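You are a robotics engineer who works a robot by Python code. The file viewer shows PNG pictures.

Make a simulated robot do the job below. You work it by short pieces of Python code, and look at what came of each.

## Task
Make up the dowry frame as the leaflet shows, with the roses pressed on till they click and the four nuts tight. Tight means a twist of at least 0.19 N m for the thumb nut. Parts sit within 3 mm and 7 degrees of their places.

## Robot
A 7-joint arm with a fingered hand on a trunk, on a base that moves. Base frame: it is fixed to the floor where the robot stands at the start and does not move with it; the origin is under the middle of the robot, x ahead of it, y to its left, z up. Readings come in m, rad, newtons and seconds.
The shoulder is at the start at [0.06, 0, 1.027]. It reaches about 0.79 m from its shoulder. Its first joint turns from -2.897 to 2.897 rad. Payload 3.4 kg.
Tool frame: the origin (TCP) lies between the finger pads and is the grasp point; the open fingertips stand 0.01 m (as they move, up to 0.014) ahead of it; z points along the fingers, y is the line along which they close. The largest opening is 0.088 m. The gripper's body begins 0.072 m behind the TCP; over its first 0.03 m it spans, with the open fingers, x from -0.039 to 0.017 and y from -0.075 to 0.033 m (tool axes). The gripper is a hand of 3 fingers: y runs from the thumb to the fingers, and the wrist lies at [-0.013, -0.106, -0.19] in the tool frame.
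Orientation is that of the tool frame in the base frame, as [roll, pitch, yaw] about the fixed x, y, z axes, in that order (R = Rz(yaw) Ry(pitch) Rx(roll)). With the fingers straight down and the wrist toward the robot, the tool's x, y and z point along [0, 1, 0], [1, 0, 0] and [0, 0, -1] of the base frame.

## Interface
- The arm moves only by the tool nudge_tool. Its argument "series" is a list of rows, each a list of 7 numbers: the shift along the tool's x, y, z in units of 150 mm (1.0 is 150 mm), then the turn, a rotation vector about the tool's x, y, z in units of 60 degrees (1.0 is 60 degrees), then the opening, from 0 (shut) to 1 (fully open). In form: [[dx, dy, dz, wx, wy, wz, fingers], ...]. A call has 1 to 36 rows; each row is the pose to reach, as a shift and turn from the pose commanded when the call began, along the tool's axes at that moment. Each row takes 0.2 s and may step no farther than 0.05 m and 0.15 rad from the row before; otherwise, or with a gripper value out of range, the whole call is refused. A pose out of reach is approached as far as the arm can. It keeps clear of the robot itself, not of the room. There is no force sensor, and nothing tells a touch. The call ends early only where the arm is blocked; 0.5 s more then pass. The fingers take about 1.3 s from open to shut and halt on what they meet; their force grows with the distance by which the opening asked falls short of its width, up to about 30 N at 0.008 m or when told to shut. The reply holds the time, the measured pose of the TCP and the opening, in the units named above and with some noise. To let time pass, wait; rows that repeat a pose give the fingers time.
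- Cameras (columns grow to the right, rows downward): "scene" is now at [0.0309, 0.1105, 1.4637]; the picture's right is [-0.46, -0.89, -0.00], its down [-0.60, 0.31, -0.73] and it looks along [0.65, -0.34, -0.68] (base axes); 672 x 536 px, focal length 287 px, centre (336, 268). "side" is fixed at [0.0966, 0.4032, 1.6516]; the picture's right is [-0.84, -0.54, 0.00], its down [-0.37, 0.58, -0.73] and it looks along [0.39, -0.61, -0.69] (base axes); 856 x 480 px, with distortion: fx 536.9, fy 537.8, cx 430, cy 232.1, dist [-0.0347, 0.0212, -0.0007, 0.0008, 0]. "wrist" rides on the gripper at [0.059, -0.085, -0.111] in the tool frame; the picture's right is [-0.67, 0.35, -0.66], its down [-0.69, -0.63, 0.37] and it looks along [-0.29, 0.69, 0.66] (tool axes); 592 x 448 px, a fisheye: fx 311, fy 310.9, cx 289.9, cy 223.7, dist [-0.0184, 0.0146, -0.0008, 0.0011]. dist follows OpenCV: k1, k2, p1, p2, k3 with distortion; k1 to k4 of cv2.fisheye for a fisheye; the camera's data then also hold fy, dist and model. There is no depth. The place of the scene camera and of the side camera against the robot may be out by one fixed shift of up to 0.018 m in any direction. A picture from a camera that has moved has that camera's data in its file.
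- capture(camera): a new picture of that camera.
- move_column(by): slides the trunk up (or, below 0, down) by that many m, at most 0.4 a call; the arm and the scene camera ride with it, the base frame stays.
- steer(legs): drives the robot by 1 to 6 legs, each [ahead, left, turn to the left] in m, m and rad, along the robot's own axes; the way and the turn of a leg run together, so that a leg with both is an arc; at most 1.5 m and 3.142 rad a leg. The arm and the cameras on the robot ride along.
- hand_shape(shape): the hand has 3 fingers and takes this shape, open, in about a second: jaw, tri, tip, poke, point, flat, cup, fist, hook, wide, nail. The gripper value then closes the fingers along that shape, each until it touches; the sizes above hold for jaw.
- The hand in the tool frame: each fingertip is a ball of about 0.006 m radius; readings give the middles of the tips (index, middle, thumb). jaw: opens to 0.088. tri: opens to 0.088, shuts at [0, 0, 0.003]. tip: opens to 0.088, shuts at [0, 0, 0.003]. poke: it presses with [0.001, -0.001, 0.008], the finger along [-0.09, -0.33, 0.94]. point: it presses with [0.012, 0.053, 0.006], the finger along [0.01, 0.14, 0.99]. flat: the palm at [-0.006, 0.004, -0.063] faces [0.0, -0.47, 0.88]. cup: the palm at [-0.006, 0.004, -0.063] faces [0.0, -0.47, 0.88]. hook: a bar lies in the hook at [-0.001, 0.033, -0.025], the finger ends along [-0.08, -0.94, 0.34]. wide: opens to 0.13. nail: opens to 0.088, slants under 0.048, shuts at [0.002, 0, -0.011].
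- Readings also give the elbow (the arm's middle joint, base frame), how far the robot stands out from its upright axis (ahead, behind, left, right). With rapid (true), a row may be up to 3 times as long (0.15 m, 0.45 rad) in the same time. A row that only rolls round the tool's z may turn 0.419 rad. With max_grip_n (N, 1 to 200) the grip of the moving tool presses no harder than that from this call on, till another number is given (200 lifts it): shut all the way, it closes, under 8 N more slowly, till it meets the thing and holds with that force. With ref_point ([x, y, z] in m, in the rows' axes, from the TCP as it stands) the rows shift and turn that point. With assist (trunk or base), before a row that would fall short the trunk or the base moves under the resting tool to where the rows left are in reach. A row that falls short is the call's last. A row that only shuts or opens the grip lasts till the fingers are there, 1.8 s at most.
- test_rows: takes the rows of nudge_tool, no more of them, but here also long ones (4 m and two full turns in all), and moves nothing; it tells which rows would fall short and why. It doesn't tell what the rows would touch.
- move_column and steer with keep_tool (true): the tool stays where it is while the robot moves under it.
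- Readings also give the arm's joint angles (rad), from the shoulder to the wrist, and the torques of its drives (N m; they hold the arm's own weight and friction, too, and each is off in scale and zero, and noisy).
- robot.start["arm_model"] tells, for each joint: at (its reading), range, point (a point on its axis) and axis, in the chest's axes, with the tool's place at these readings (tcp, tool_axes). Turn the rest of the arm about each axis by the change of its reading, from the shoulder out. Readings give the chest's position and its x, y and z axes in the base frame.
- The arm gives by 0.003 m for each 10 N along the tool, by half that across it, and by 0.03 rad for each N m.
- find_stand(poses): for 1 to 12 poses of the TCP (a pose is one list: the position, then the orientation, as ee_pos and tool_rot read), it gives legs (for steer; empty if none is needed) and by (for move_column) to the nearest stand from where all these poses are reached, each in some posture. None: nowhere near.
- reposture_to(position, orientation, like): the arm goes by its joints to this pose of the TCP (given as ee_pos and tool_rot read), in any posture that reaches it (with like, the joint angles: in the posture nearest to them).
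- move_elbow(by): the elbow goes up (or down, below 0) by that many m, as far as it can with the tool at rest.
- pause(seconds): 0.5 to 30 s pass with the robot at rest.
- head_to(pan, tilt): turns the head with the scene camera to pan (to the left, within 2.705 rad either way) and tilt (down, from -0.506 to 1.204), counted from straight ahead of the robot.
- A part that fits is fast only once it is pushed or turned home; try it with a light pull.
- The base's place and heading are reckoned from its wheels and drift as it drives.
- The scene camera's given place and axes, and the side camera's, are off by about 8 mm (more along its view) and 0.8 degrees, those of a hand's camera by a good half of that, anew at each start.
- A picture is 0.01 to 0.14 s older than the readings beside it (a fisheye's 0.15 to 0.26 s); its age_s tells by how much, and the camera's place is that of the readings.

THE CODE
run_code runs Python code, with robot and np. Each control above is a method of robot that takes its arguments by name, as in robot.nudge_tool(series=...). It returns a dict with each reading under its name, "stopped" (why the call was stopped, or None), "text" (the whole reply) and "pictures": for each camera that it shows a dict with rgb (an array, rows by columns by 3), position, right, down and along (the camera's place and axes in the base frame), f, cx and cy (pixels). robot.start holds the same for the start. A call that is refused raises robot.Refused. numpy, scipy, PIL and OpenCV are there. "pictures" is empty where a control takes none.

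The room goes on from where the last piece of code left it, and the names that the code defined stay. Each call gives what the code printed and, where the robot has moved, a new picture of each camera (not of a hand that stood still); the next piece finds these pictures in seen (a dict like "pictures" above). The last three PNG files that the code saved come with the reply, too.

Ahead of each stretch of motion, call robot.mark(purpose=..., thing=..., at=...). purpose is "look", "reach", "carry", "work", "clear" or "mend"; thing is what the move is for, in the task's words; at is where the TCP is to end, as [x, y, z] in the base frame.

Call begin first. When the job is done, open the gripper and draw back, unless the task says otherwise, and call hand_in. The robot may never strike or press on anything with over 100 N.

Request:
begin()

```text
The code runs in /workdir/runs/start0.
t: 0.0
ee_pos: [0.1835, -0.2875, 1.1671]
tool_rot: [3.142, -0.001, 1.571]
finger_gap: 0.0876
shape: jaw
fingertips: [[0.0047, 0.0489, 0.0017], [-0.0087, 0.05, 0.0031], [-0.0002, -0.0499, 0.0009]]
joint angles: [0.262, -0.326, -0.969, 1.609, 0.339, 1.496, -1.223]
joint torques: [-0.21, -0.45, 1.91, -4.48, 0.44, -0.14, 0.03]
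elbow: [-0.0086, -0.0104, 1.2808]
trunk travel left (down, up): [-0.5, 0.09]
robot x, y, heading: [0.0044, 0.0022, -0.004]
stands out: [0.247, 0.245, 0.24, 0.345]
chest position: [-0.0013, 0.0008, 1.0269]
chest axes: [[1.0, 0.0, 0.001], [0.0, 1.0, -0.0002], [-0.001, 0.0002, 1.0]]
head pan, tilt: [-0.476, 0.747]
at 0 s; pictures: scene, wrist, side
```

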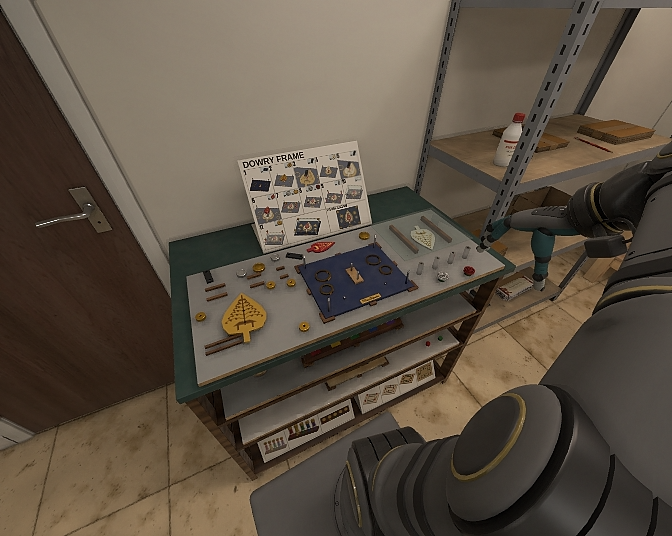

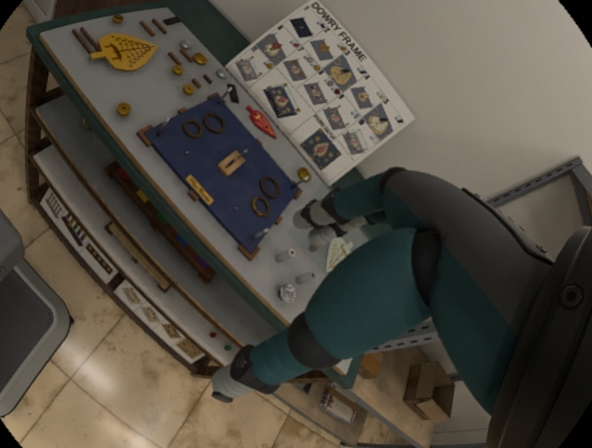

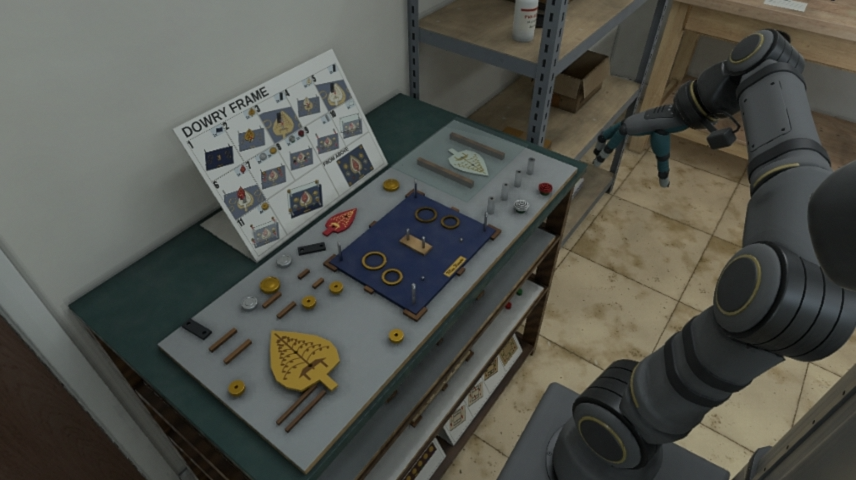

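```python
import numpy as np, cv2, json
from PIL import Image
s=robot.start
print(s.keys())
for k,v in s.items():
    if k not in('pictures',): print(k, v)
for c,p in s['pictures'].items():
    print(c,{k:(v if k!='rgb' else v.shape) for k,v in p.items()})
def crop(p,box,scale,name):
    im=p['rgb'] if isinstance(p,dict) else p
    x0,y0,x1,y1=box
    o=cv2.resize(im[y0:y1,x0:x1],None,fx=scale,fy=scale,interpolation=cv2.INTER_LANCZOS4)
    Image.fromarray(o).save(name)
P=s['pictures']
crop(P['side'],(165,40,400,270),5,'a.png')
crop(P['side'],(150,110,590,470),3,'b.png')
crop(P['wrist'],(215,0,425,195),5,'c.png')
```

```text
dict_keys(['stopped', 'text', 't', 'ee_pos', 'tool_rot', 'finger_gap', 'shape', 'fingertips', 'joint angles', 'joint torques', 'elbow', 'trunk travel left (down, up)', 'robot x, y, heading', 'stands out', 'chest position', 'chest axes', 'head pan, tilt', 'pictures', 'arm_model'])
stopped None
text t: 0.0
ee_pos: [0.1835, -0.2875, 1.1671]
tool_rot: [3.142, -0.001, 1.571]
finger_gap: 0.0876
shape: jaw
fingertips: [[0.0047, 0.0489, 0.0017], [-0.0087, 0.05, 0.0031], [-0.0002, -0.0499, 0.0009]]
joint angles: [0.262, -0.326, -0.969, 1.609, 0.339, 1.496, -1.223]
joint torques: [-0.21, -0.45, 1.91, -4.48, 0.44, -0.14, 0.03]
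elbow: [-0.0086, -0.0104, 1.2808]
trunk travel left (down, up): [-0.5, 0.09]
robot x, y, heading: [0.0044, 0.0022, -0.004]
stands out: [0.247, 0.245, 0.24, 0.345]
chest position: [-0.0013, 0.0008, 1.0269]
chest axes: [[1.0, 0.0, 0.001], [0.0, 1.0, -0.0002], [-0.001, 0.0002, 1.0]]
head pan, tilt: [-0.476, 0.747]
t 0.0
ee_pos [0.1835, -0.2875, 1.1671]
tool_rot [3.142, -0.001, 1.571]
finger_gap 0.0876
shape jaw
fingertips [[0.0047, 0.0489, 0.0017], [-0.0087, 0.05, 0.0031], [-0.0002, -0.0499, 0.0009]]
joint angles [0.262, -0.326, -0.969, 1.609, 0.339, 1.496, -1.223]
joint torques [-0.21, -0.45, 1.91, -4.48, 0.44, -0.14, 0.03]
elbow [-0.0086, -0.0104, 1.2808]
trunk travel left (down, up) [-0.5, 0.09]
robot x, y, heading [0.0044, 0.0022, -0.004]
stands out [0.247, 0.245, 0.24, 0.345]
chest position [-0.0013, 0.0008, 1.0269]
chest axes [[1.0, 0.0, 0.001], [0.0, 1.0, -0.0002], [-0.001, 0.0002, 1.0]]
head pan, tilt [-0.476, 0.747]
arm_model {'at': [0.26232, -0.32603, -0.96796, 1.60989, 0.33842, 1.4954, -1.22278], 'range': [[-2.86234, 2.86234], [-1.46608, 2.05949], [-2.56563, 2.56563], [0.03491, 2.56563], [-2.86234, 2.86234], [-2.00713, 2.00713], [-3.00197, 3.00197]], 'point': [[0.0609, -0.0001, -0.1532], [0.061, -0.0002, 0.0003], [0.0369, 0.0063, 0.0743], [-0.0088, -0.0106, 0.2532], [0.0125, -0.1022, 0.3002], [0.0795, -0.3002, 0.3307], [0.1216, -0.3002, 0.2747]], 'axis': [[-0.001, 0.0002, -1.0], [0.2593, 0.9658, -0.0001], [-0.3084, 0.0829, 0.9476], [0.9009, 0.3452, 0.263], [0.3171, -0.9374, 0.1441], [0.7514, 0.341, 0.5649], [0.6009, 0.0, -0.7993]], 'slides': [False, False, False, False, False, False, False], 'tcp': [0.1852, -0.2875, 0.1407], 'tool_axes': [[0.0001, 1.0, 0.0001], [1.0, -0.0001, -0.0012], [-0.0012, 0.0001, -1.0]]}
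scene {'position': array([0.0309, 0.1105, 1.4637]), 'right': array([-4.592e-01, -8.883e-01, -3.000e-04]), 'down': array([-0.6029,  0.3119, -0.7343]), 'along': array([ 0.6524, -0.337 , -0.6788]), 'f': 287.4, 'cx': 336.0, 'cy': 268.0, 'age_s': 0.031, 'rgb': (536, 672, 3)}
wrist {'position': array([ 0.0982, -0.2281,  1.2784]), 'right': array([ 0.3483, -0.6695,  0.656 ]), 'down': array([-0.6284, -0.6861, -0.3666]), 'along': array([ 0.6956, -0.2846, -0.6597]), 'f': 311.0, 'cx': 289.9, 'cy': 223.7, 'fy': 310.9, 'dist': array([-0.0184,  0.0146, -0.0008,  0.0011]), 'model': 'fisheye', 'age_s': 0.211, 'rgb': (448, 592, 3)}
side {'position': array([0.0966, 0.4032, 1.6516]), 'right': array([-0.8433, -0.5374,  0.    ]), 'down': array([-0.3697,  0.5802, -0.7257]), 'along': array([ 0.39 , -0.612, -0.688]), 'f': 536.9, 'cx': 430.0, 'cy': 232.1, 'fy': 537.8, 'dist': array([-0.0347,  0.0212, -0.0007,  0.0008,  0.    ]), 'model': 'radial', 'age_s': 0.109, 'rgb': (480, 856, 3)}
at 0 s; pictures: a.png, b.png, c.png
```

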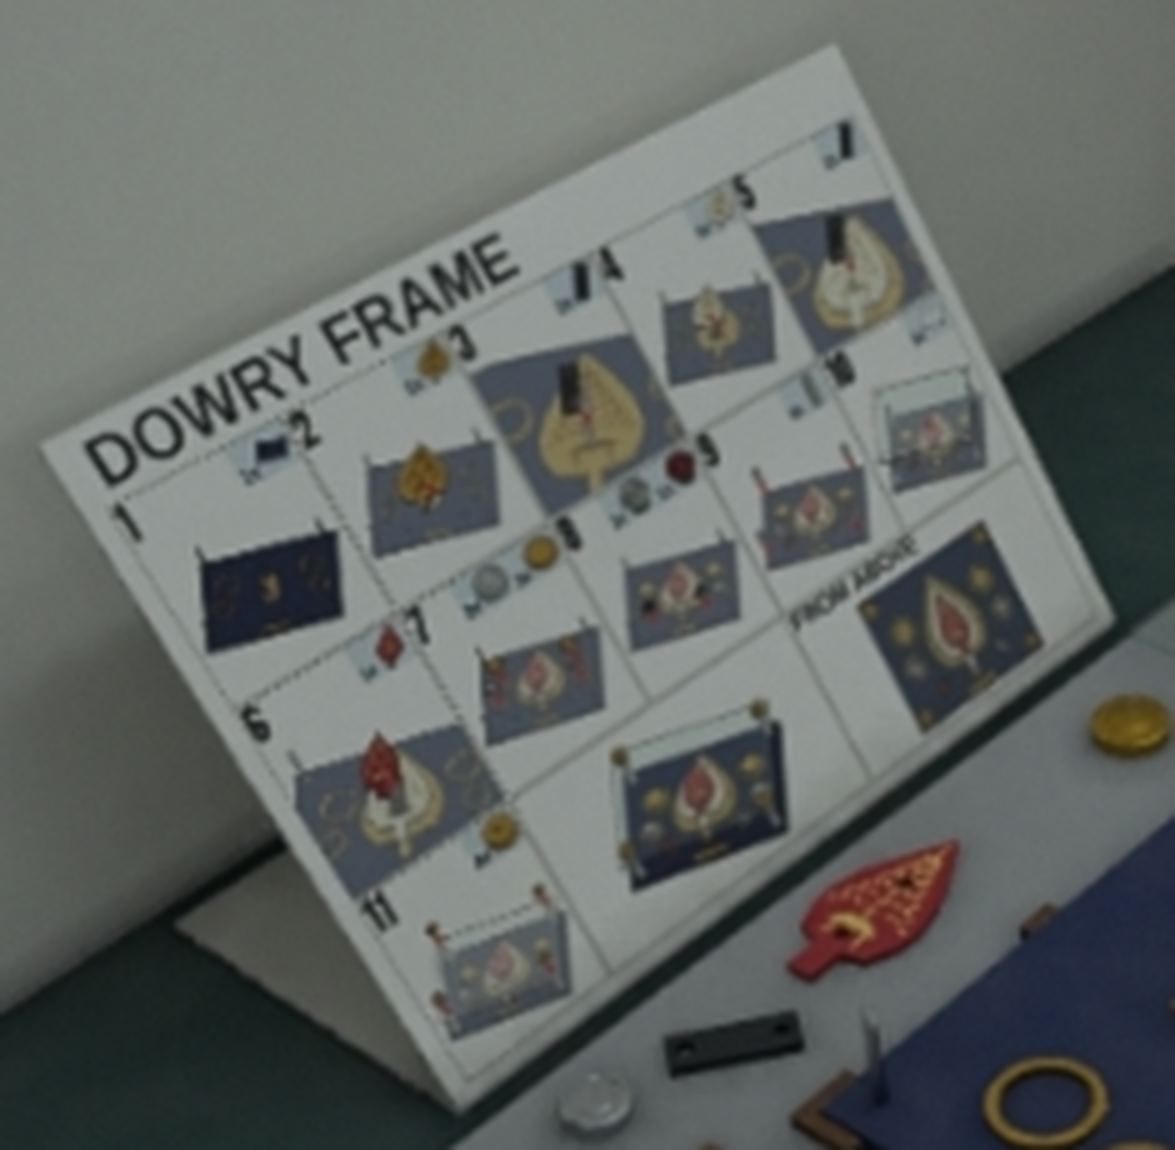

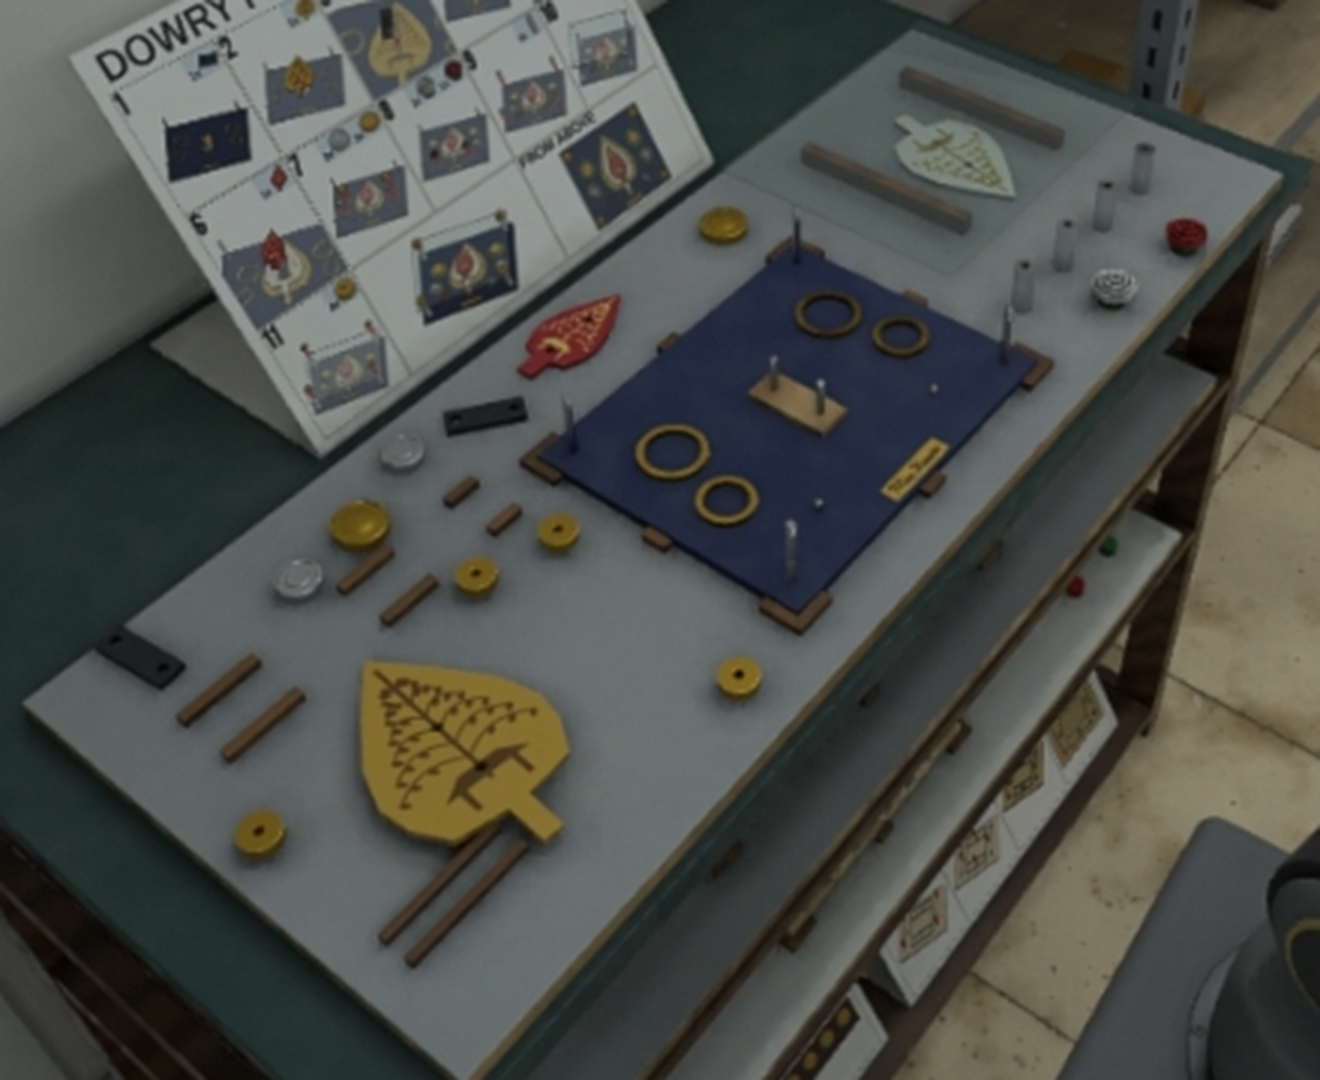

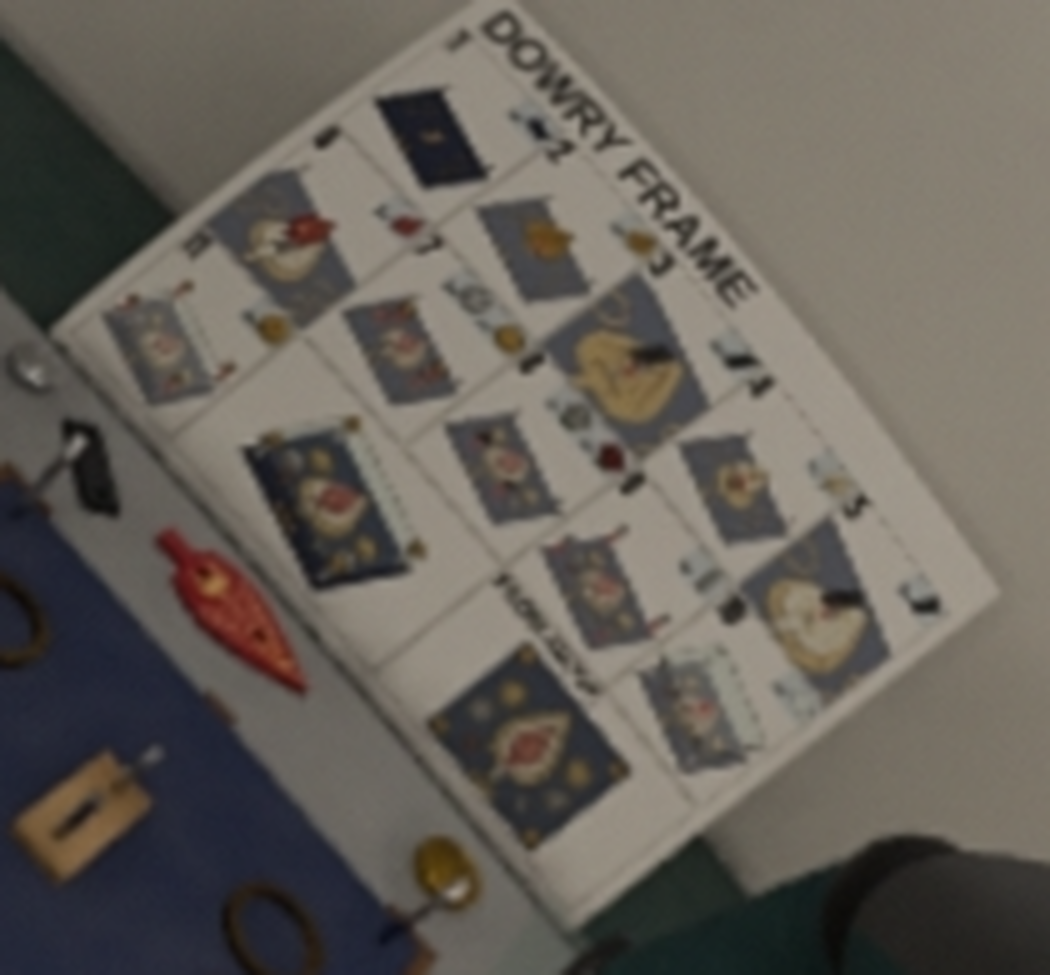

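```python
import numpy as np, cv2, time
from scipy.spatial.transform import Rotation as Rot
from scipy.optimize import least_squares
def avgcap(cam,n=6):
    acc=None
    for i in range(n):
        p=robot.capture(camera=cam)['pictures'][cam]
        acc=p['rgb'].astype(np.float32) if acc is None else acc+p['rgb']
    p=dict(p); p['rgb']=np.clip(acc/n+.5,0,255).astype(np.uint8); p['f32']=acc/n
    return p
def Rc(p): return np.array([p['right'],p['down'],p['along']])
def ray(p,u,v):
    u=np.atleast_1d(np.array(u,float)); v=np.atleast_1d(np.array(v,float))
    fx=p['f']; fy=p.get('fy',fx); m=p.get('model')
    K=np.array([[fx,0,p['cx']],[0,fy,p['cy']],[0,0,1.]])
    pts=np.stack([u,v],-1).reshape(-1,1,2)
    if m=='fisheye':
        xd=(u-p['cx'])/fx; yd=(v-p['cy'])/fy; td=np.hypot(xd,yd); k=p['dist']; th=td.copy()
        for i in range(10):
            th=td/(1+k[0]*th**2+k[1]*th**4+k[2]*th**6+k[3]*th**8)
        s=np.sin(th)/np.maximum(td,1e-9)
        d=np.stack([xd*s,yd*s,np.cos(th)],-1)
    else:
        if m=='radial': n=cv2.undistortPoints(pts,K,np.array(p['dist'])).reshape(-1,2)
        else: n=np.stack([(u-p['cx'])/fx,(v-p['cy'])/fy],-1)
        d=np.c_[n,np.ones(len(n))]
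    d=d@Rc(p); d/=np.linalg.norm(d,axis=1,keepdims=True)
    return d[0] if len(d)==1 else d
def proj(p,X):
    X=np.asarray(X,float); sh=X.shape[:-1]
    c=(X.reshape(-1,3)-p['position'])@Rc(p).T
    fx=p['f']; fy=p.get('fy',fx); m=p.get('model')
    if m=='fisheye':
        r=np.hypot(c[:,0],c[:,1]); th=np.arctan2(r,c[:,2]); k=p['dist']
        td=th*(1+k[0]*th**2+k[1]*th**4+k[2]*th**6+k[3]*th**8); s=td/np.maximum(r,1e-12)
        x=c[:,0]*s; y=c[:,1]*s
    else:
        x=c[:,0]/c[:,2]; y=c[:,1]/c[:,2]
        if m=='radial':
            k1,k2,p1,p2,k3=p['dist']; r2=x*x+y*y; g=1+k1*r2+k2*r2*r2+k3*r2**3
            x,y=x*g+2*p1*x*y+p2*(r2+2*x*x), y*g+p1*(r2+2*y*y)+2*p2*x*y
    return np.stack([fx*x+p['cx'],fy*y+p['cy']],-1).reshape(sh+(2,))
def onplane(p,u,v,z):
    d=ray(p,u,v); t=(z-p['position'][2])/d[...,2]
    return p['position']+d*np.asarray(t)[...,None]
def tri(obs):
    A=np.zeros((3,3));b=np.zeros(3)
    for p,(u,v) in obs:
        d=ray(p,u,v); M=np.eye(3)-np.outer(d,d); A+=M; b+=M@p['position']
    X=np.linalg.solve(A,b)
    return X,[np.round(proj(p,X)-np.array(uv),1) for p,uv in obs]
def gcrop(p,box,scale,name,step=10,gain=1.0,pts=None):
    im=p['rgb']; x0,y0,x1,y1=box
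    x0=max(0,x0);y0=max(0,y0)
    o=cv2.resize(im[y0:y1,x0:x1],None,fx=scale,fy=scale,interpolation=cv2.INTER_CUBIC)
    o=np.clip(o.astype(float)*gain,0,255).astype(np.uint8)
    if step:
        for x in range((x0//step+1)*step,x1,step):
            X=int((x-x0+.5)*scale); cv2.line(o,(X,0),(X,8),(255,255,0),1); cv2.putText(o,str(x),(X-12,20),0,0.35,(255,255,0),1)
        for y in range((y0//step+1)*step,y1,step):
            Y=int((y-y0+.5)*scale); cv2.line(o,(0,Y),(8,Y),(255,255,0),1); cv2.putText(o,str(y),(10,Y+4),0,0.35,(255,255,0),1)
    if pts is not None:
        for u,v in np.asarray(pts).reshape(-1,2):
            cv2.circle(o,(int(round((u-x0+.5)*scale)),int(round((v-y0+.5)*scale))),2,(0,255,0),-1)
    Image.fromarray(o).save(name)
S0=avgcap('side',10); C0=avgcap('scene',10); W0=avgcap('wrist',10)
gcrop(S0,(370,110,590,260),6,'a.png',gain=1.6)
gcrop(C0,(170,190,520,400),4,'b.png',step=20,gain=1.4)
gcrop(W0,(20,0,380,330),4,'c.png',step=20,gain=1.6)
```

```text
at 0 s; pictures: a.png, b.png, c.png
```

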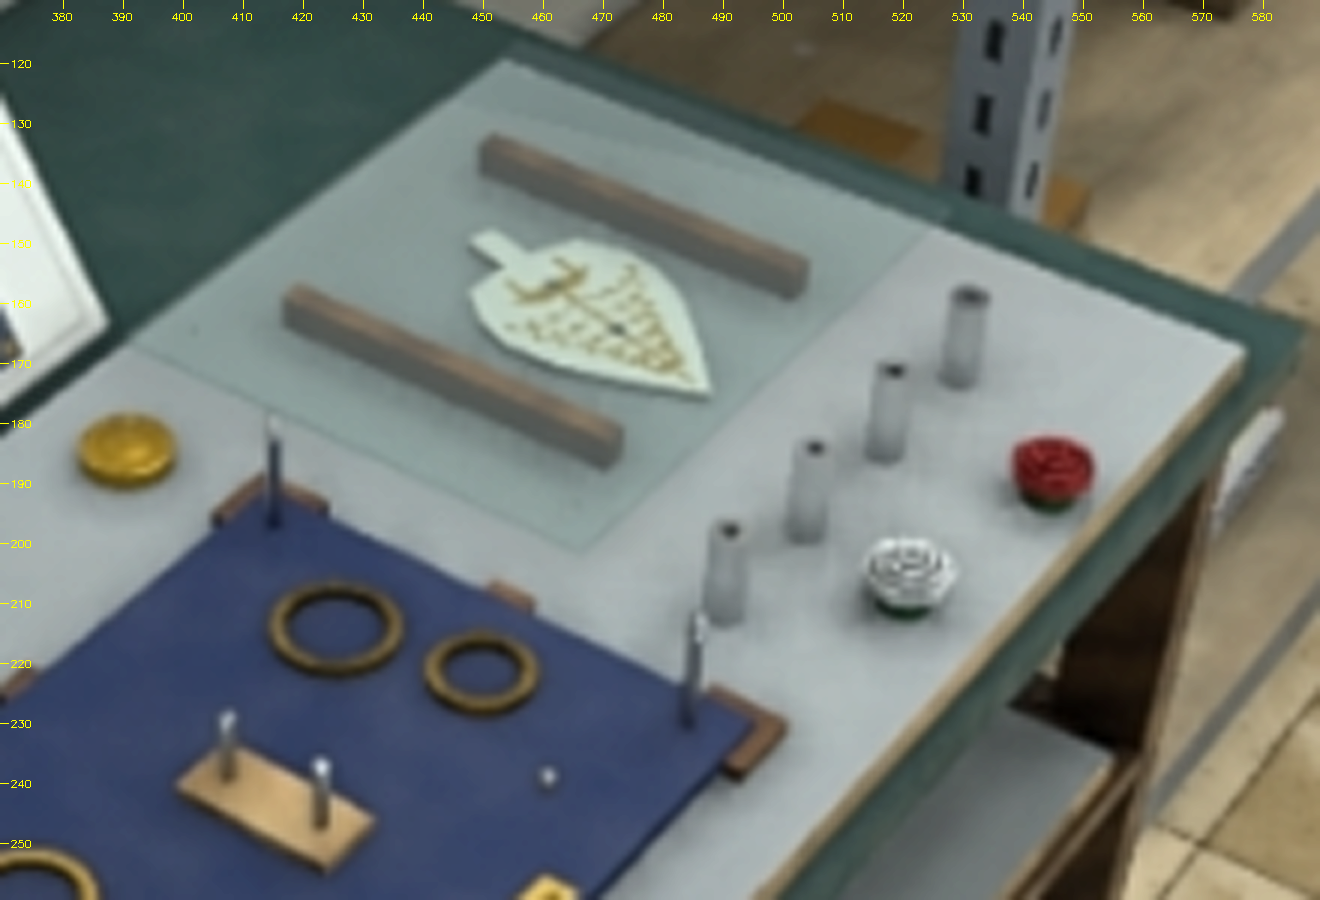

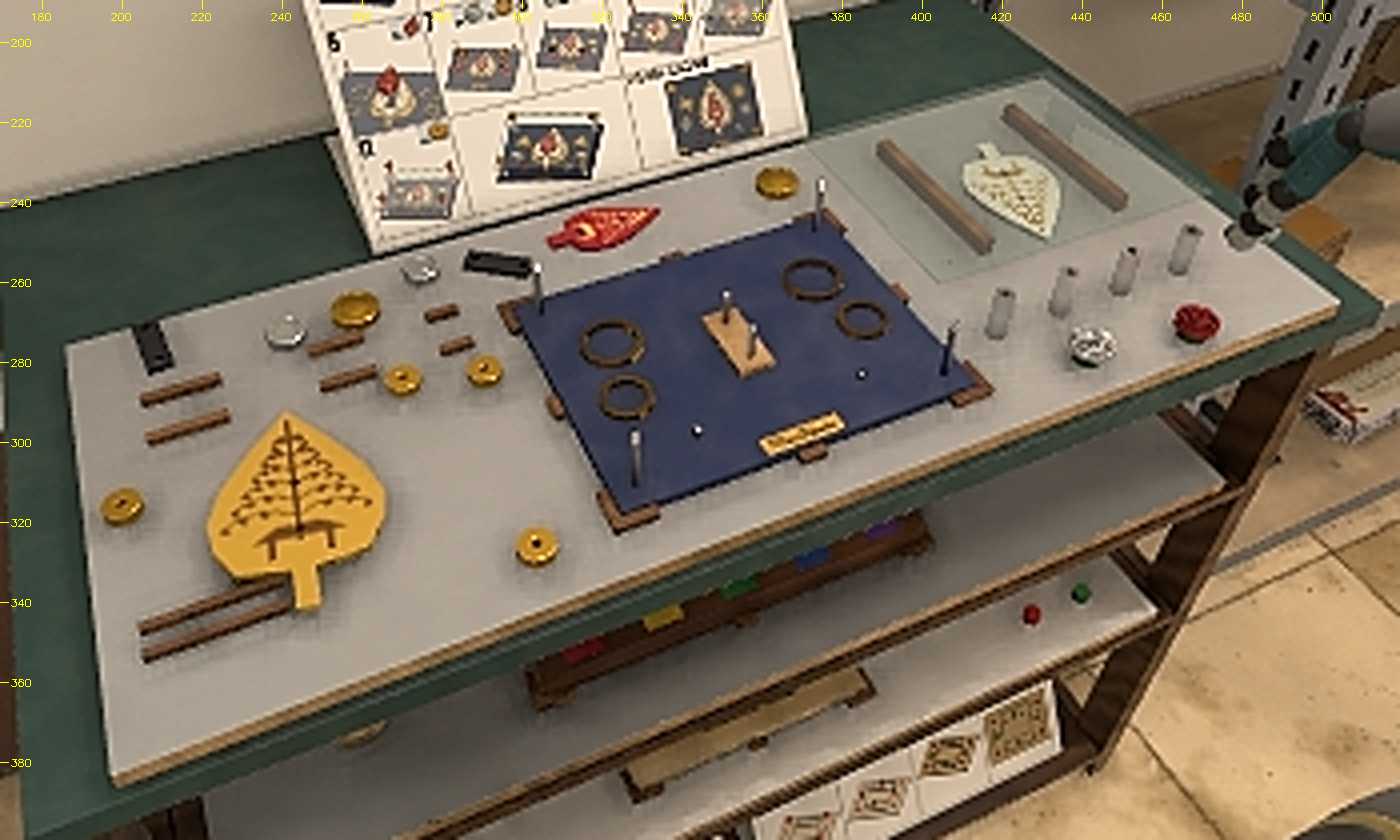

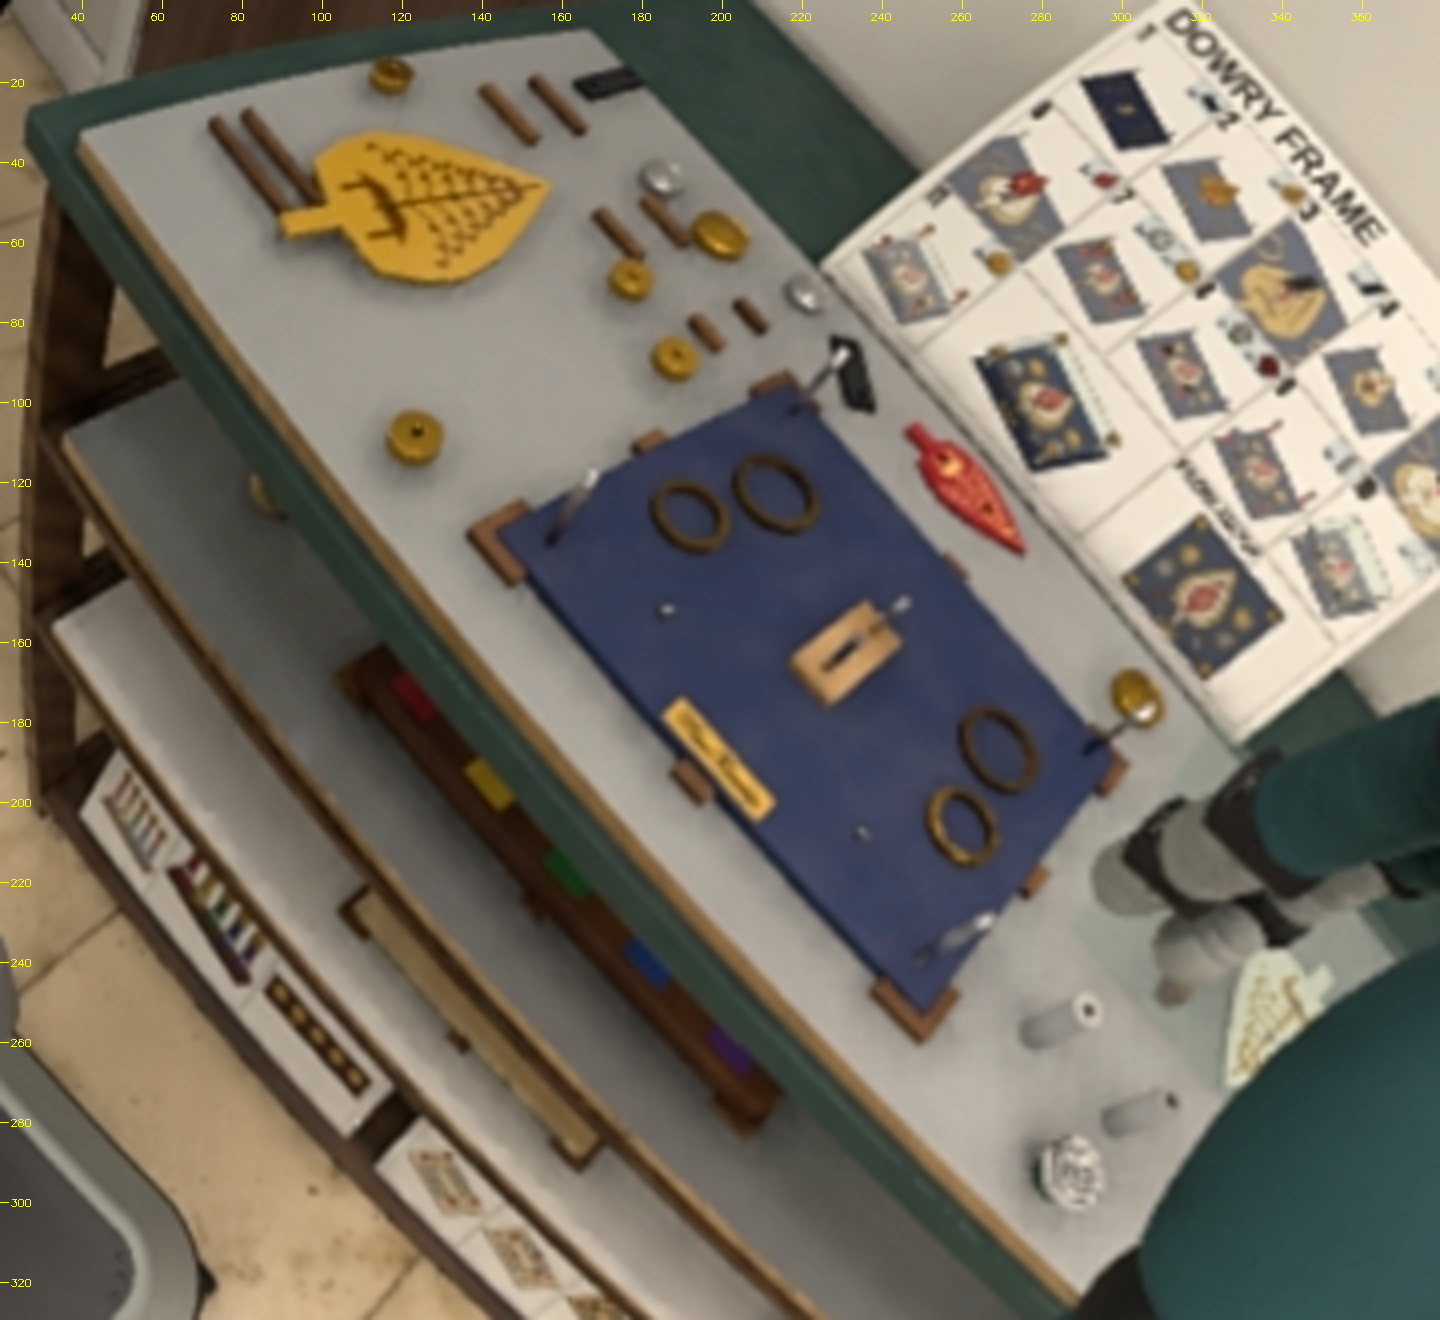

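```python
gcrop(S0,(310,170,510,330),7,'a.png',gain=1.6)
gcrop(S0,(150,200,360,440),6,'b.png',gain=1.6)
gcrop(C0,(285,225,425,330),10,'c.png',step=10,gain=1.4)
```

```text
at 0 s; pictures: a.png, b.png, c.png
```

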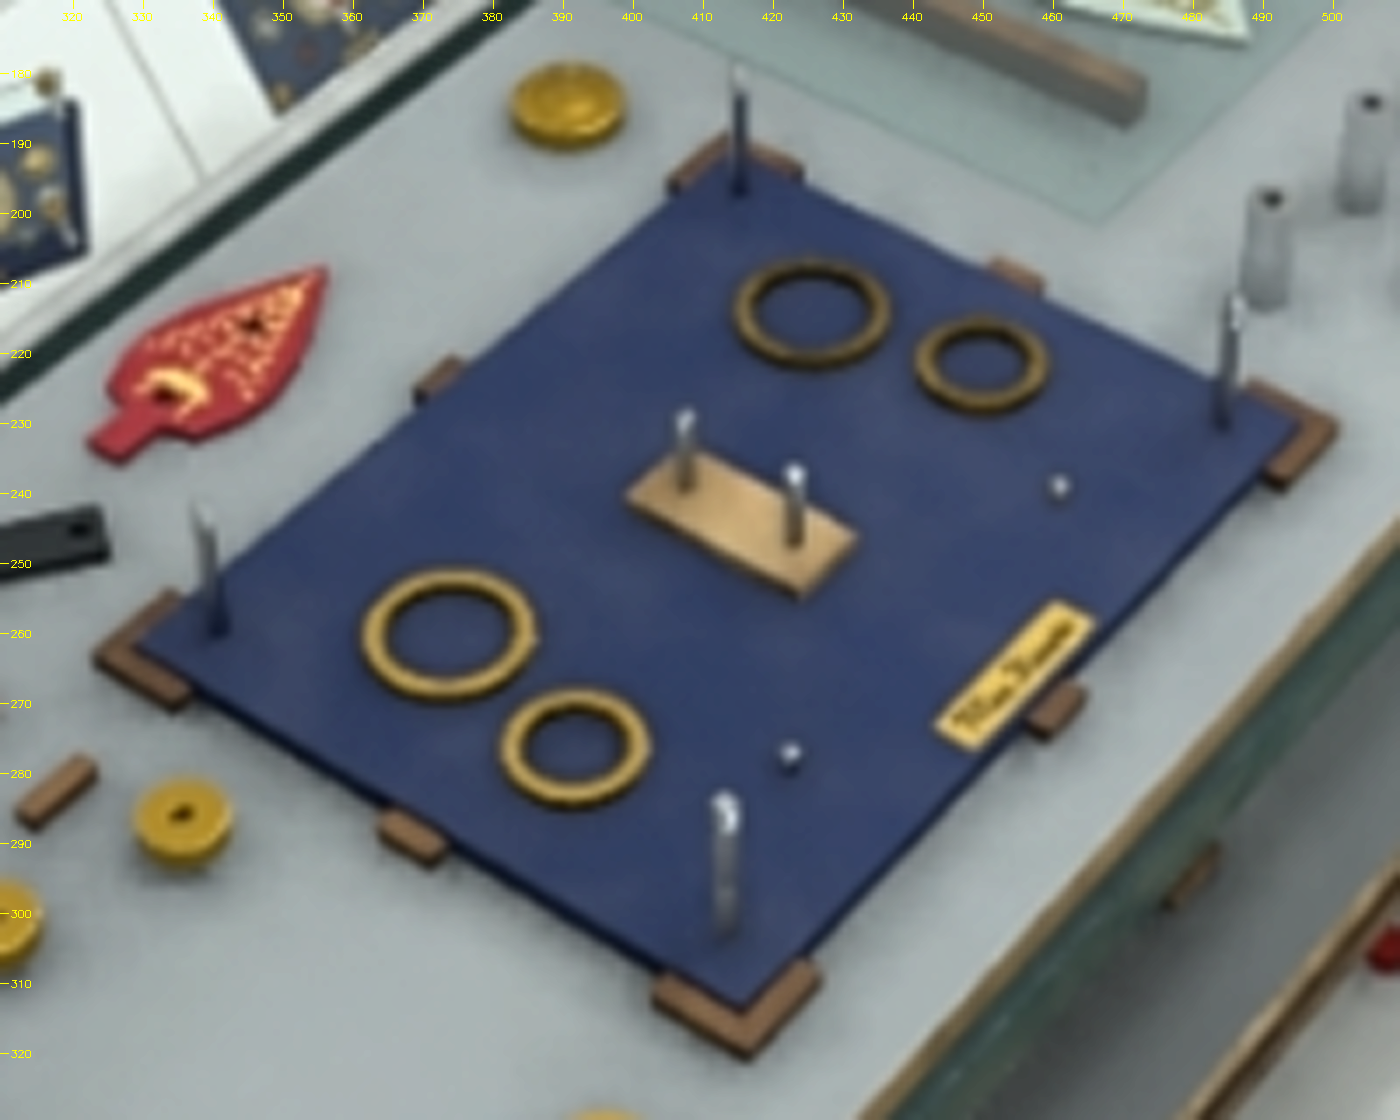

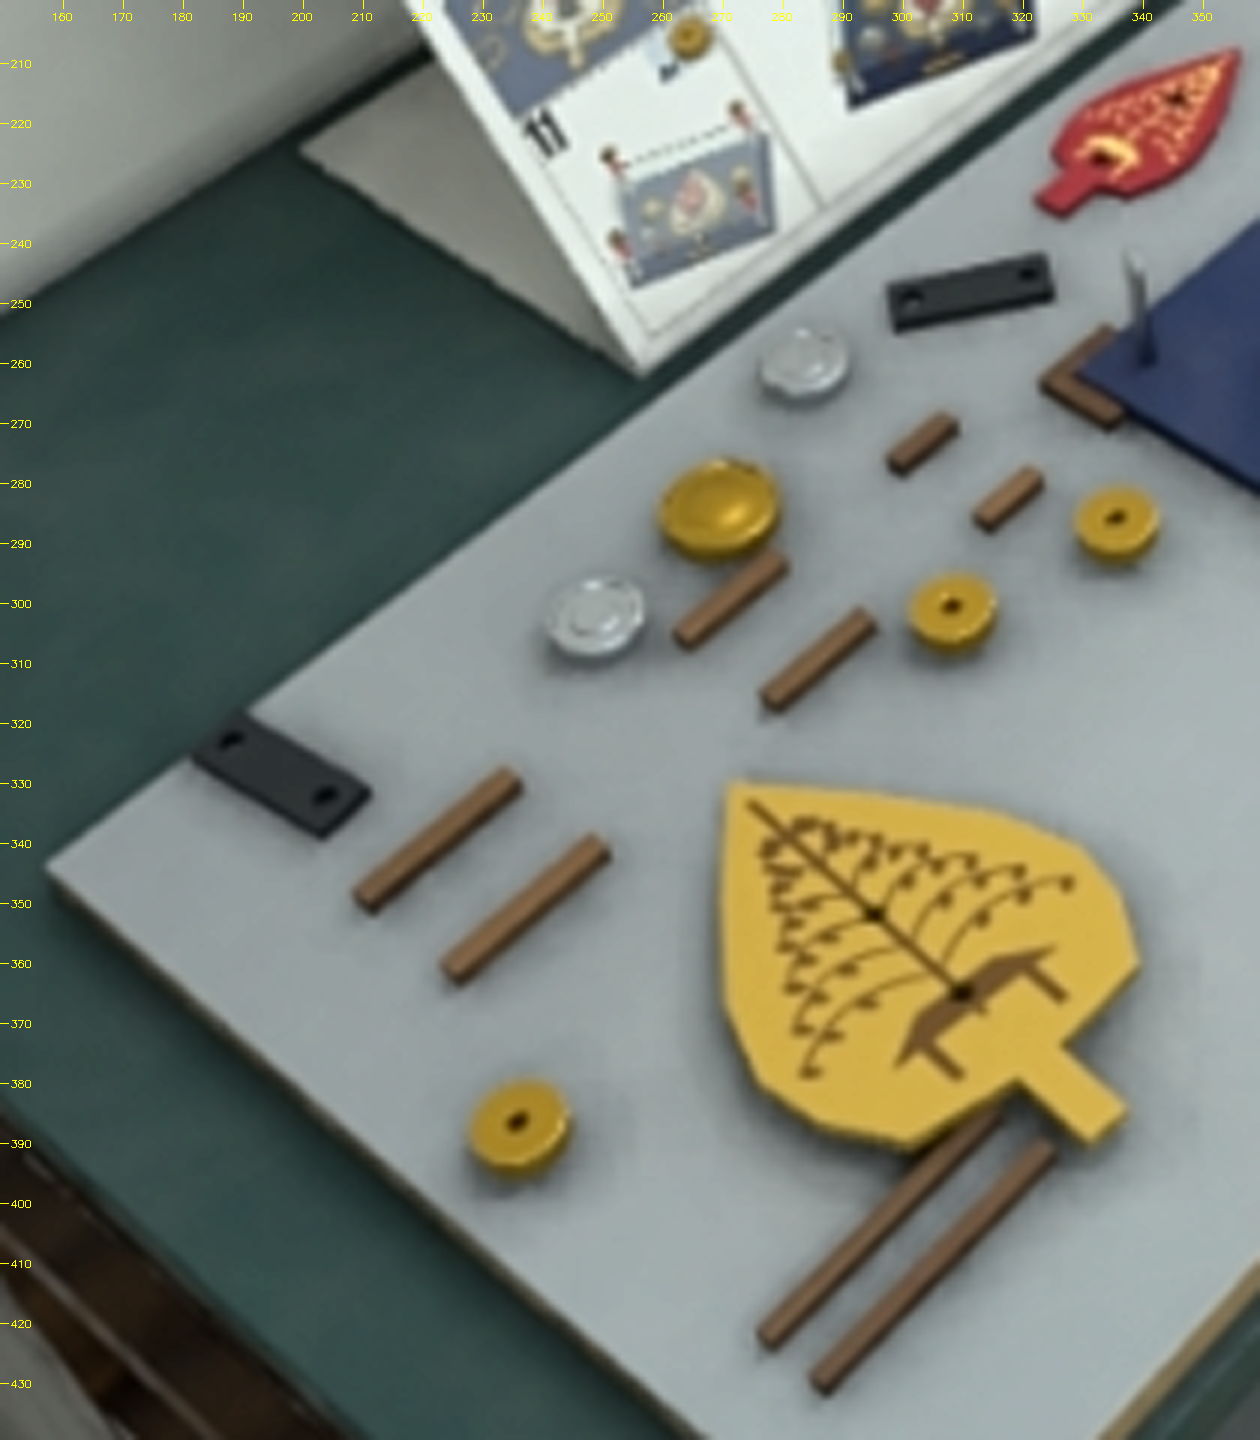

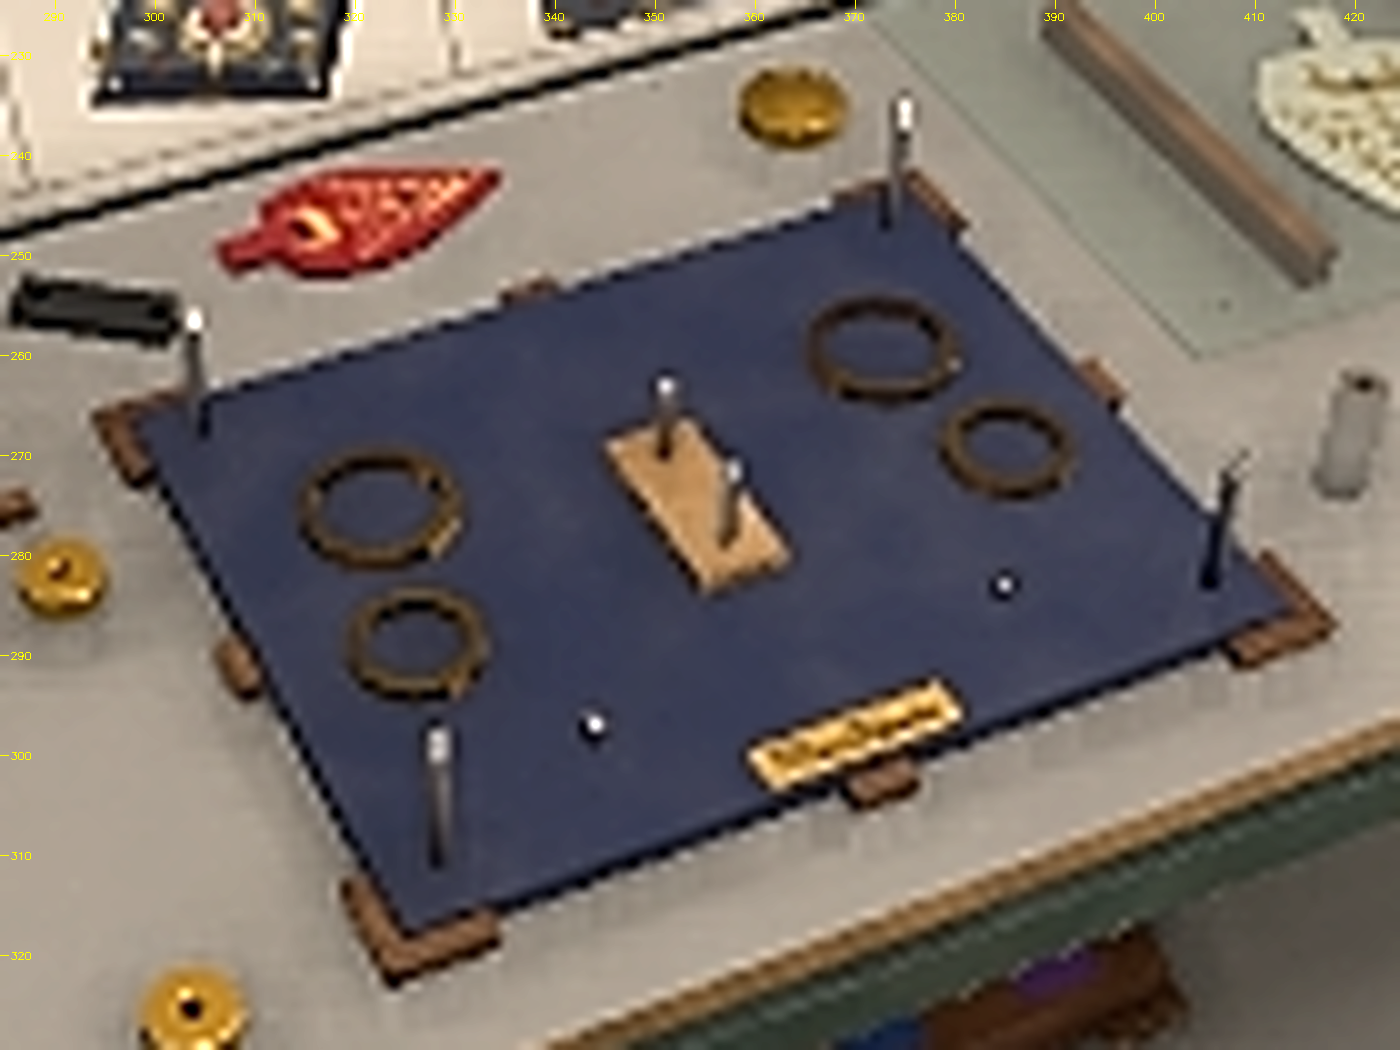

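```python
def cv_(x0,y0,s): return lambda X,Y:(x0+X/s-.5,y0+Y/s-.5)
sa=cv_(310,170,7); sb=cv_(150,200,6); sc=cv_(370,110,6); ca=cv_(285,225,10); cb=cv_(170,190,4); wa=cv_(20,0,4)
OB={
'BLt':(sa(200,510),ca(193,313),wa(843,352)),'BLb':(sa(217,632),ca(203,433),wa(792,412)),
'BRt':(sa(738,70),ca(905,100),wa(1148,708)),'BRb':(sa(740,192),ca(886,226),wa(1088,748)),
'FRt':(sa(1235,295),ca(1240,455),wa(990,917)),'FRb':(sa(1222,425),ca(1209,583),wa(920,958)),
'FLt':(sa(725,797),ca(438,732),wa(593,474)),'FLb':(sa(726,935),ca(436,863),wa(552,541)),
'rLb':(sa(449,633),ca(380,510),wa(777,493)),'rLs':(sa(575,746),ca(416,643),wa(690,515)),
'rRb':(sa(812,312),ca(884,350),wa(998,749)),'rRs':(sa(982,364),ca(1008,449),wa(962,826)),
'stL':(sa(791,753),ca(594,724),wa(667,610)),'stR':(sa(1060,487),ca(1004,584),wa(862,833)),
'pBt':(sa(686,414),ca(667,382),wa(905,601)),'pBb':(sa(686,488),ca(664,456),None),
'pFt':(sa(795,468),ca(735,465),None),'pFb':(sa(795,543),ca(728,543),wa(828,667)),
'mBL':(sb(47,867),cb(67,345),wa(590,30)),'mFL':((305,470),cb(115,776),wa(80,133)),'mFR':(sc(1245,348),cb(1340,302),None),
'N1':(sb(517,1121),cb(121,504),wa(392,72)),'N2':(sb(952,606),cb(402,378),wa(632,276)),'N3':(sb(1116,517),cb(483,368),wa(677,355)),'N4':((395.7,334.5),cb(536,543),wa(417,432)),
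'S1':(sc(730,530),cb(1006,293),wa(1089,1010)),'S2':(sc(816,448),cb(1072,271),wa(1172,1100)),'S3':(sc(895,370),cb(1131,251),None),'S4':(sc(970,294),cb(1191,229),None),
'gtip':(sb(730,781),cb(286,410),wa(553,186)),'gh1':(sb(875,914),cb(294,481),None),'gh2':(sb(963,992),cb(299,528),None),
'rtip':(sa(328,267),ca(500,175),wa(1026,553)),'wtip':(sc(712,394),cb(1047,239),wa(1228,1088)),
'roseW':(sc(909,568),cb(1093,342),wa(1075,1172)),'roseR':(sc(1053,462),cb(1197,319),None),
'G1':(sb(719,505),cb(355,307),wa(721,234)),'G2':(sa(568,100),ca(793,104),wa(1137,697)),
'Si1':(sb(595,614),cb(286,331),wa(663,176)),'Si2':(sb(804,360),cb(421,267),wa(806,294)),
'glFL':(sc(580,552),ca(1200,358),None),'glFR':(sc(955,210),None,None),
}
OB={k:v for k,v in OB.items() if sum(o is not None for o in v)>=2}
def adj(p,x):
    q=dict(p); R=Rot.from_rotvec(x[3:6]).as_matrix()
    q['position']=p['position']+x[:3]
    for k in('right','down','along'): q[k]=R@p[k]
    return q
cams=[S0,C0,W0]; names=list(OB)
X0=np.array([tri([(c,o) for c,o in zip(cams,OB[k]) if o is not None])[0] for k in names])
def res(x):
    cs=[adj(c,x[6*i:6*i+6]) for i,c in enumerate(cams)]; X=x[18:].reshape(-1,3); r=[]
    for i,c in enumerate(cs):
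        idx=[j for j,k in enumerate(names) if OB[k][i] is not None]
        r+=list(((proj(c,X[idx])-np.array([OB[names[j]][i] for j in idx]))/0.4).ravel())
    r+=list(x[0:3]/.01)+list(x[3:6]/.01)+list(x[6:9]/.01)+list(x[9:12]/.01)+list(x[12:15]/.003)+list(x[15:18]/.006)
    I={k:j for j,k in enumerate(names)}
    for grp in (['BLb','BRb','FRb','FLb'],['N1','N2','N3','N4'],['mBL','mFL','mFR'],['S1','S2','S3','S4'],['rLb','rLs','rRb','rRs']):
        z=X[[I[k] for k in grp],2]; r+=list((z-z.mean())/.0005)
    return np.array(r)
sol=least_squares(res,np.r_[np.zeros(18),X0.ravel()],loss='soft_l1')
print(np.round(sol.x[:18].reshape(3,6),4), np.sqrt(np.mean(sol.fun**2)))
PT={k:x for k,x in zip(names,sol.x[18:].reshape(-1,3))}
for k in names: print(k,np.round(PT[k],4))
S1,C1,W1=[adj(c,sol.x[6*i:6*i+6]) for i,c in enumerate(cams)]
```

```text
[[-0.0056  0.0049 -0.0083 -0.0021  0.004  -0.004 ]
 [-0.0124 -0.0063  0.0034  0.0032  0.0009 -0.0257]
 [ 0.0012  0.0001  0.0003  0.0017  0.0001  0.0028]] 0.5509971116712408
BLt [ 0.6299 -0.1204  0.9193]
BLb [ 0.6313 -0.1208  0.8693]
BRt [ 0.6127 -0.3625  0.9191]
BRb [ 0.6138 -0.3624  0.8694]
FRt [ 0.431  -0.3503  0.9201]
FRb [ 0.4311 -0.35    0.8692]
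FLt [ 0.4491 -0.109   0.9189]
FLb [ 0.4491 -0.1072  0.8692]
rLb [ 0.573  -0.1531  0.8725]
rLs [ 0.5183 -0.1368  0.8726]
rRb [ 0.5595 -0.3229  0.8725]
rRs [ 0.5034 -0.3307  0.8725]
stL [ 0.4662 -0.1656  0.8739]
stR [ 0.4561 -0.2956  0.8734]
pBt [ 0.5482 -0.2367  0.9042]
pBb [ 0.5488 -0.2367  0.8739]
pFt [ 0.5102 -0.236   0.9026]
pFb [ 0.5088 -0.2336  0.8758]
mBL [0.7802 0.2038 0.8604]
mFL [0.4143 0.2298 0.8604]
mFR [ 0.3485 -0.6772  0.8604]
N1 [0.5931 0.192  0.8723]
N2 [ 0.6133 -0.0052  0.8723]
N3 [ 0.5939 -0.0602  0.8723]
N4 [ 0.4347 -0.0302  0.8723]
S1 [ 0.453  -0.4198  0.8987]
S2 [ 0.4484 -0.479   0.8988]
S3 [ 0.4441 -0.5375  0.8988]
S4 [ 0.4407 -0.5985  0.8988]
gtip [0.6296 0.0762 0.8649]
gh1 [0.5592 0.0893 0.8694]
gh2 [0.5194 0.0965 0.8717]
rtip [ 0.7063 -0.2669  0.864 ]
wtip [ 0.5178 -0.5336  0.8602]
roseW [ 0.3993 -0.4625  0.8743]
roseR [ 0.3793 -0.5477  0.8754]
G1 [0.707  0.001  0.8675]
G2 [ 0.6882 -0.3733  0.8664]
Si1 [0.7062 0.0548 0.8687]
Si2 [ 0.7286 -0.0605  0.8668]
glFL [ 0.5063 -0.4061  0.8736]
at 0 s; pictures: none, as the robot has not moved
```

```python
def ortho(p,z,xr,yr,res=0.001,gain=1.0,grid=0.05,name=None,pts=None,lines=None):
    # image up = +x, image left = +y
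    xs=np.arange(xr[1],xr[0],-res); ys=np.arange(yr[1],yr[0],-res)
    Y,X=np.meshgrid(ys,xs); uv=proj(p,np.stack([X,Y,np.full_like(X,z)],-1)).astype(np.float32)
    o=cv2.remap(p['rgb'],uv[...,0],uv[...,1],cv2.INTER_CUBIC)
    o=np.clip(o.astype(float)*gain,0,255).astype(np.uint8).copy()
    if grid:
        for x in np.arange(np.ceil(xr[0]/grid)*grid,xr[1],grid):
            r=int(round((xr[1]-x)/res)); cv2.line(o,(0,r),(10,r),(0,255,255),1); cv2.putText(o,'%.3f'%x,(12,r+4),0,0.4,(0,255,255),1)
        for y in np.arange(np.ceil(yr[0]/grid)*grid,yr[1],grid):
            c=int(round((yr[1]-y)/res)); cv2.line(o,(c,0),(c,10),(0,255,255),1); cv2.putText(o,'%.3f'%y,(c-20,22),0,0.4,(0,255,255),1)
    if pts is not None:
        for q in pts: cv2.drawMarker(o,(int(round((yr[1]-q[1])/res)),int(round((xr[1]-q[0])/res))),(0,255,0),cv2.MARKER_CROSS,8,1)
    if name: Image.fromarray(o).save(name)
    return o
ortho(S1,0.864,(0.32,0.82),(-0.72,0.26),0.0006,1.6,name='a.png')
ortho(C1,0.864,(0.32,0.82),(-0.72,0.26),0.0006,1.3,name='b.png')
# leaflet
def rect(p,cs,W=1500,H=1100):
    M=cv2.getPerspectiveTransform(np.float32([[0,0],[W,0],[W,H],[0,H]]),np.float32(cs))
    return cv2.warpPerspective(p['rgb'],M,(W,H),flags=cv2.INTER_LANCZOS4|cv2.WARP_INVERSE_MAP)
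f=cv_(165,40,5)
L=rect(S0,[f(40,443),f(836,45),f(1115,620),f(462,1112)])
Image.fromarray(np.clip(L*1.7,0,255).astype(np.uint8)).save('c.png')
LC={'TL':tri([(S1,f(40,443)),(C1,(236.5,160.5))])[0],'TR':tri([(S1,f(836,45)),(C1,(357,140.5))])[0],'BL':tri([(S1,f(462,1112)),(C1,cb(375,252))])[0],'BR':tri([(S1,f(1115,620)),(C1,cb(808,135))])[0]}
print(LC)
```

```text
{'TL': array([ 0.93248808, -0.04791945,  1.10887728]), 'TR': array([ 0.90926384, -0.46954429,  1.10350785]), 'BL': array([ 0.78359034, -0.03695872,  0.85154476]), 'BR': array([ 0.7550976 , -0.45257077,  0.84983562])}
at 0 s; pictures: a.png, b.png, c.png
```

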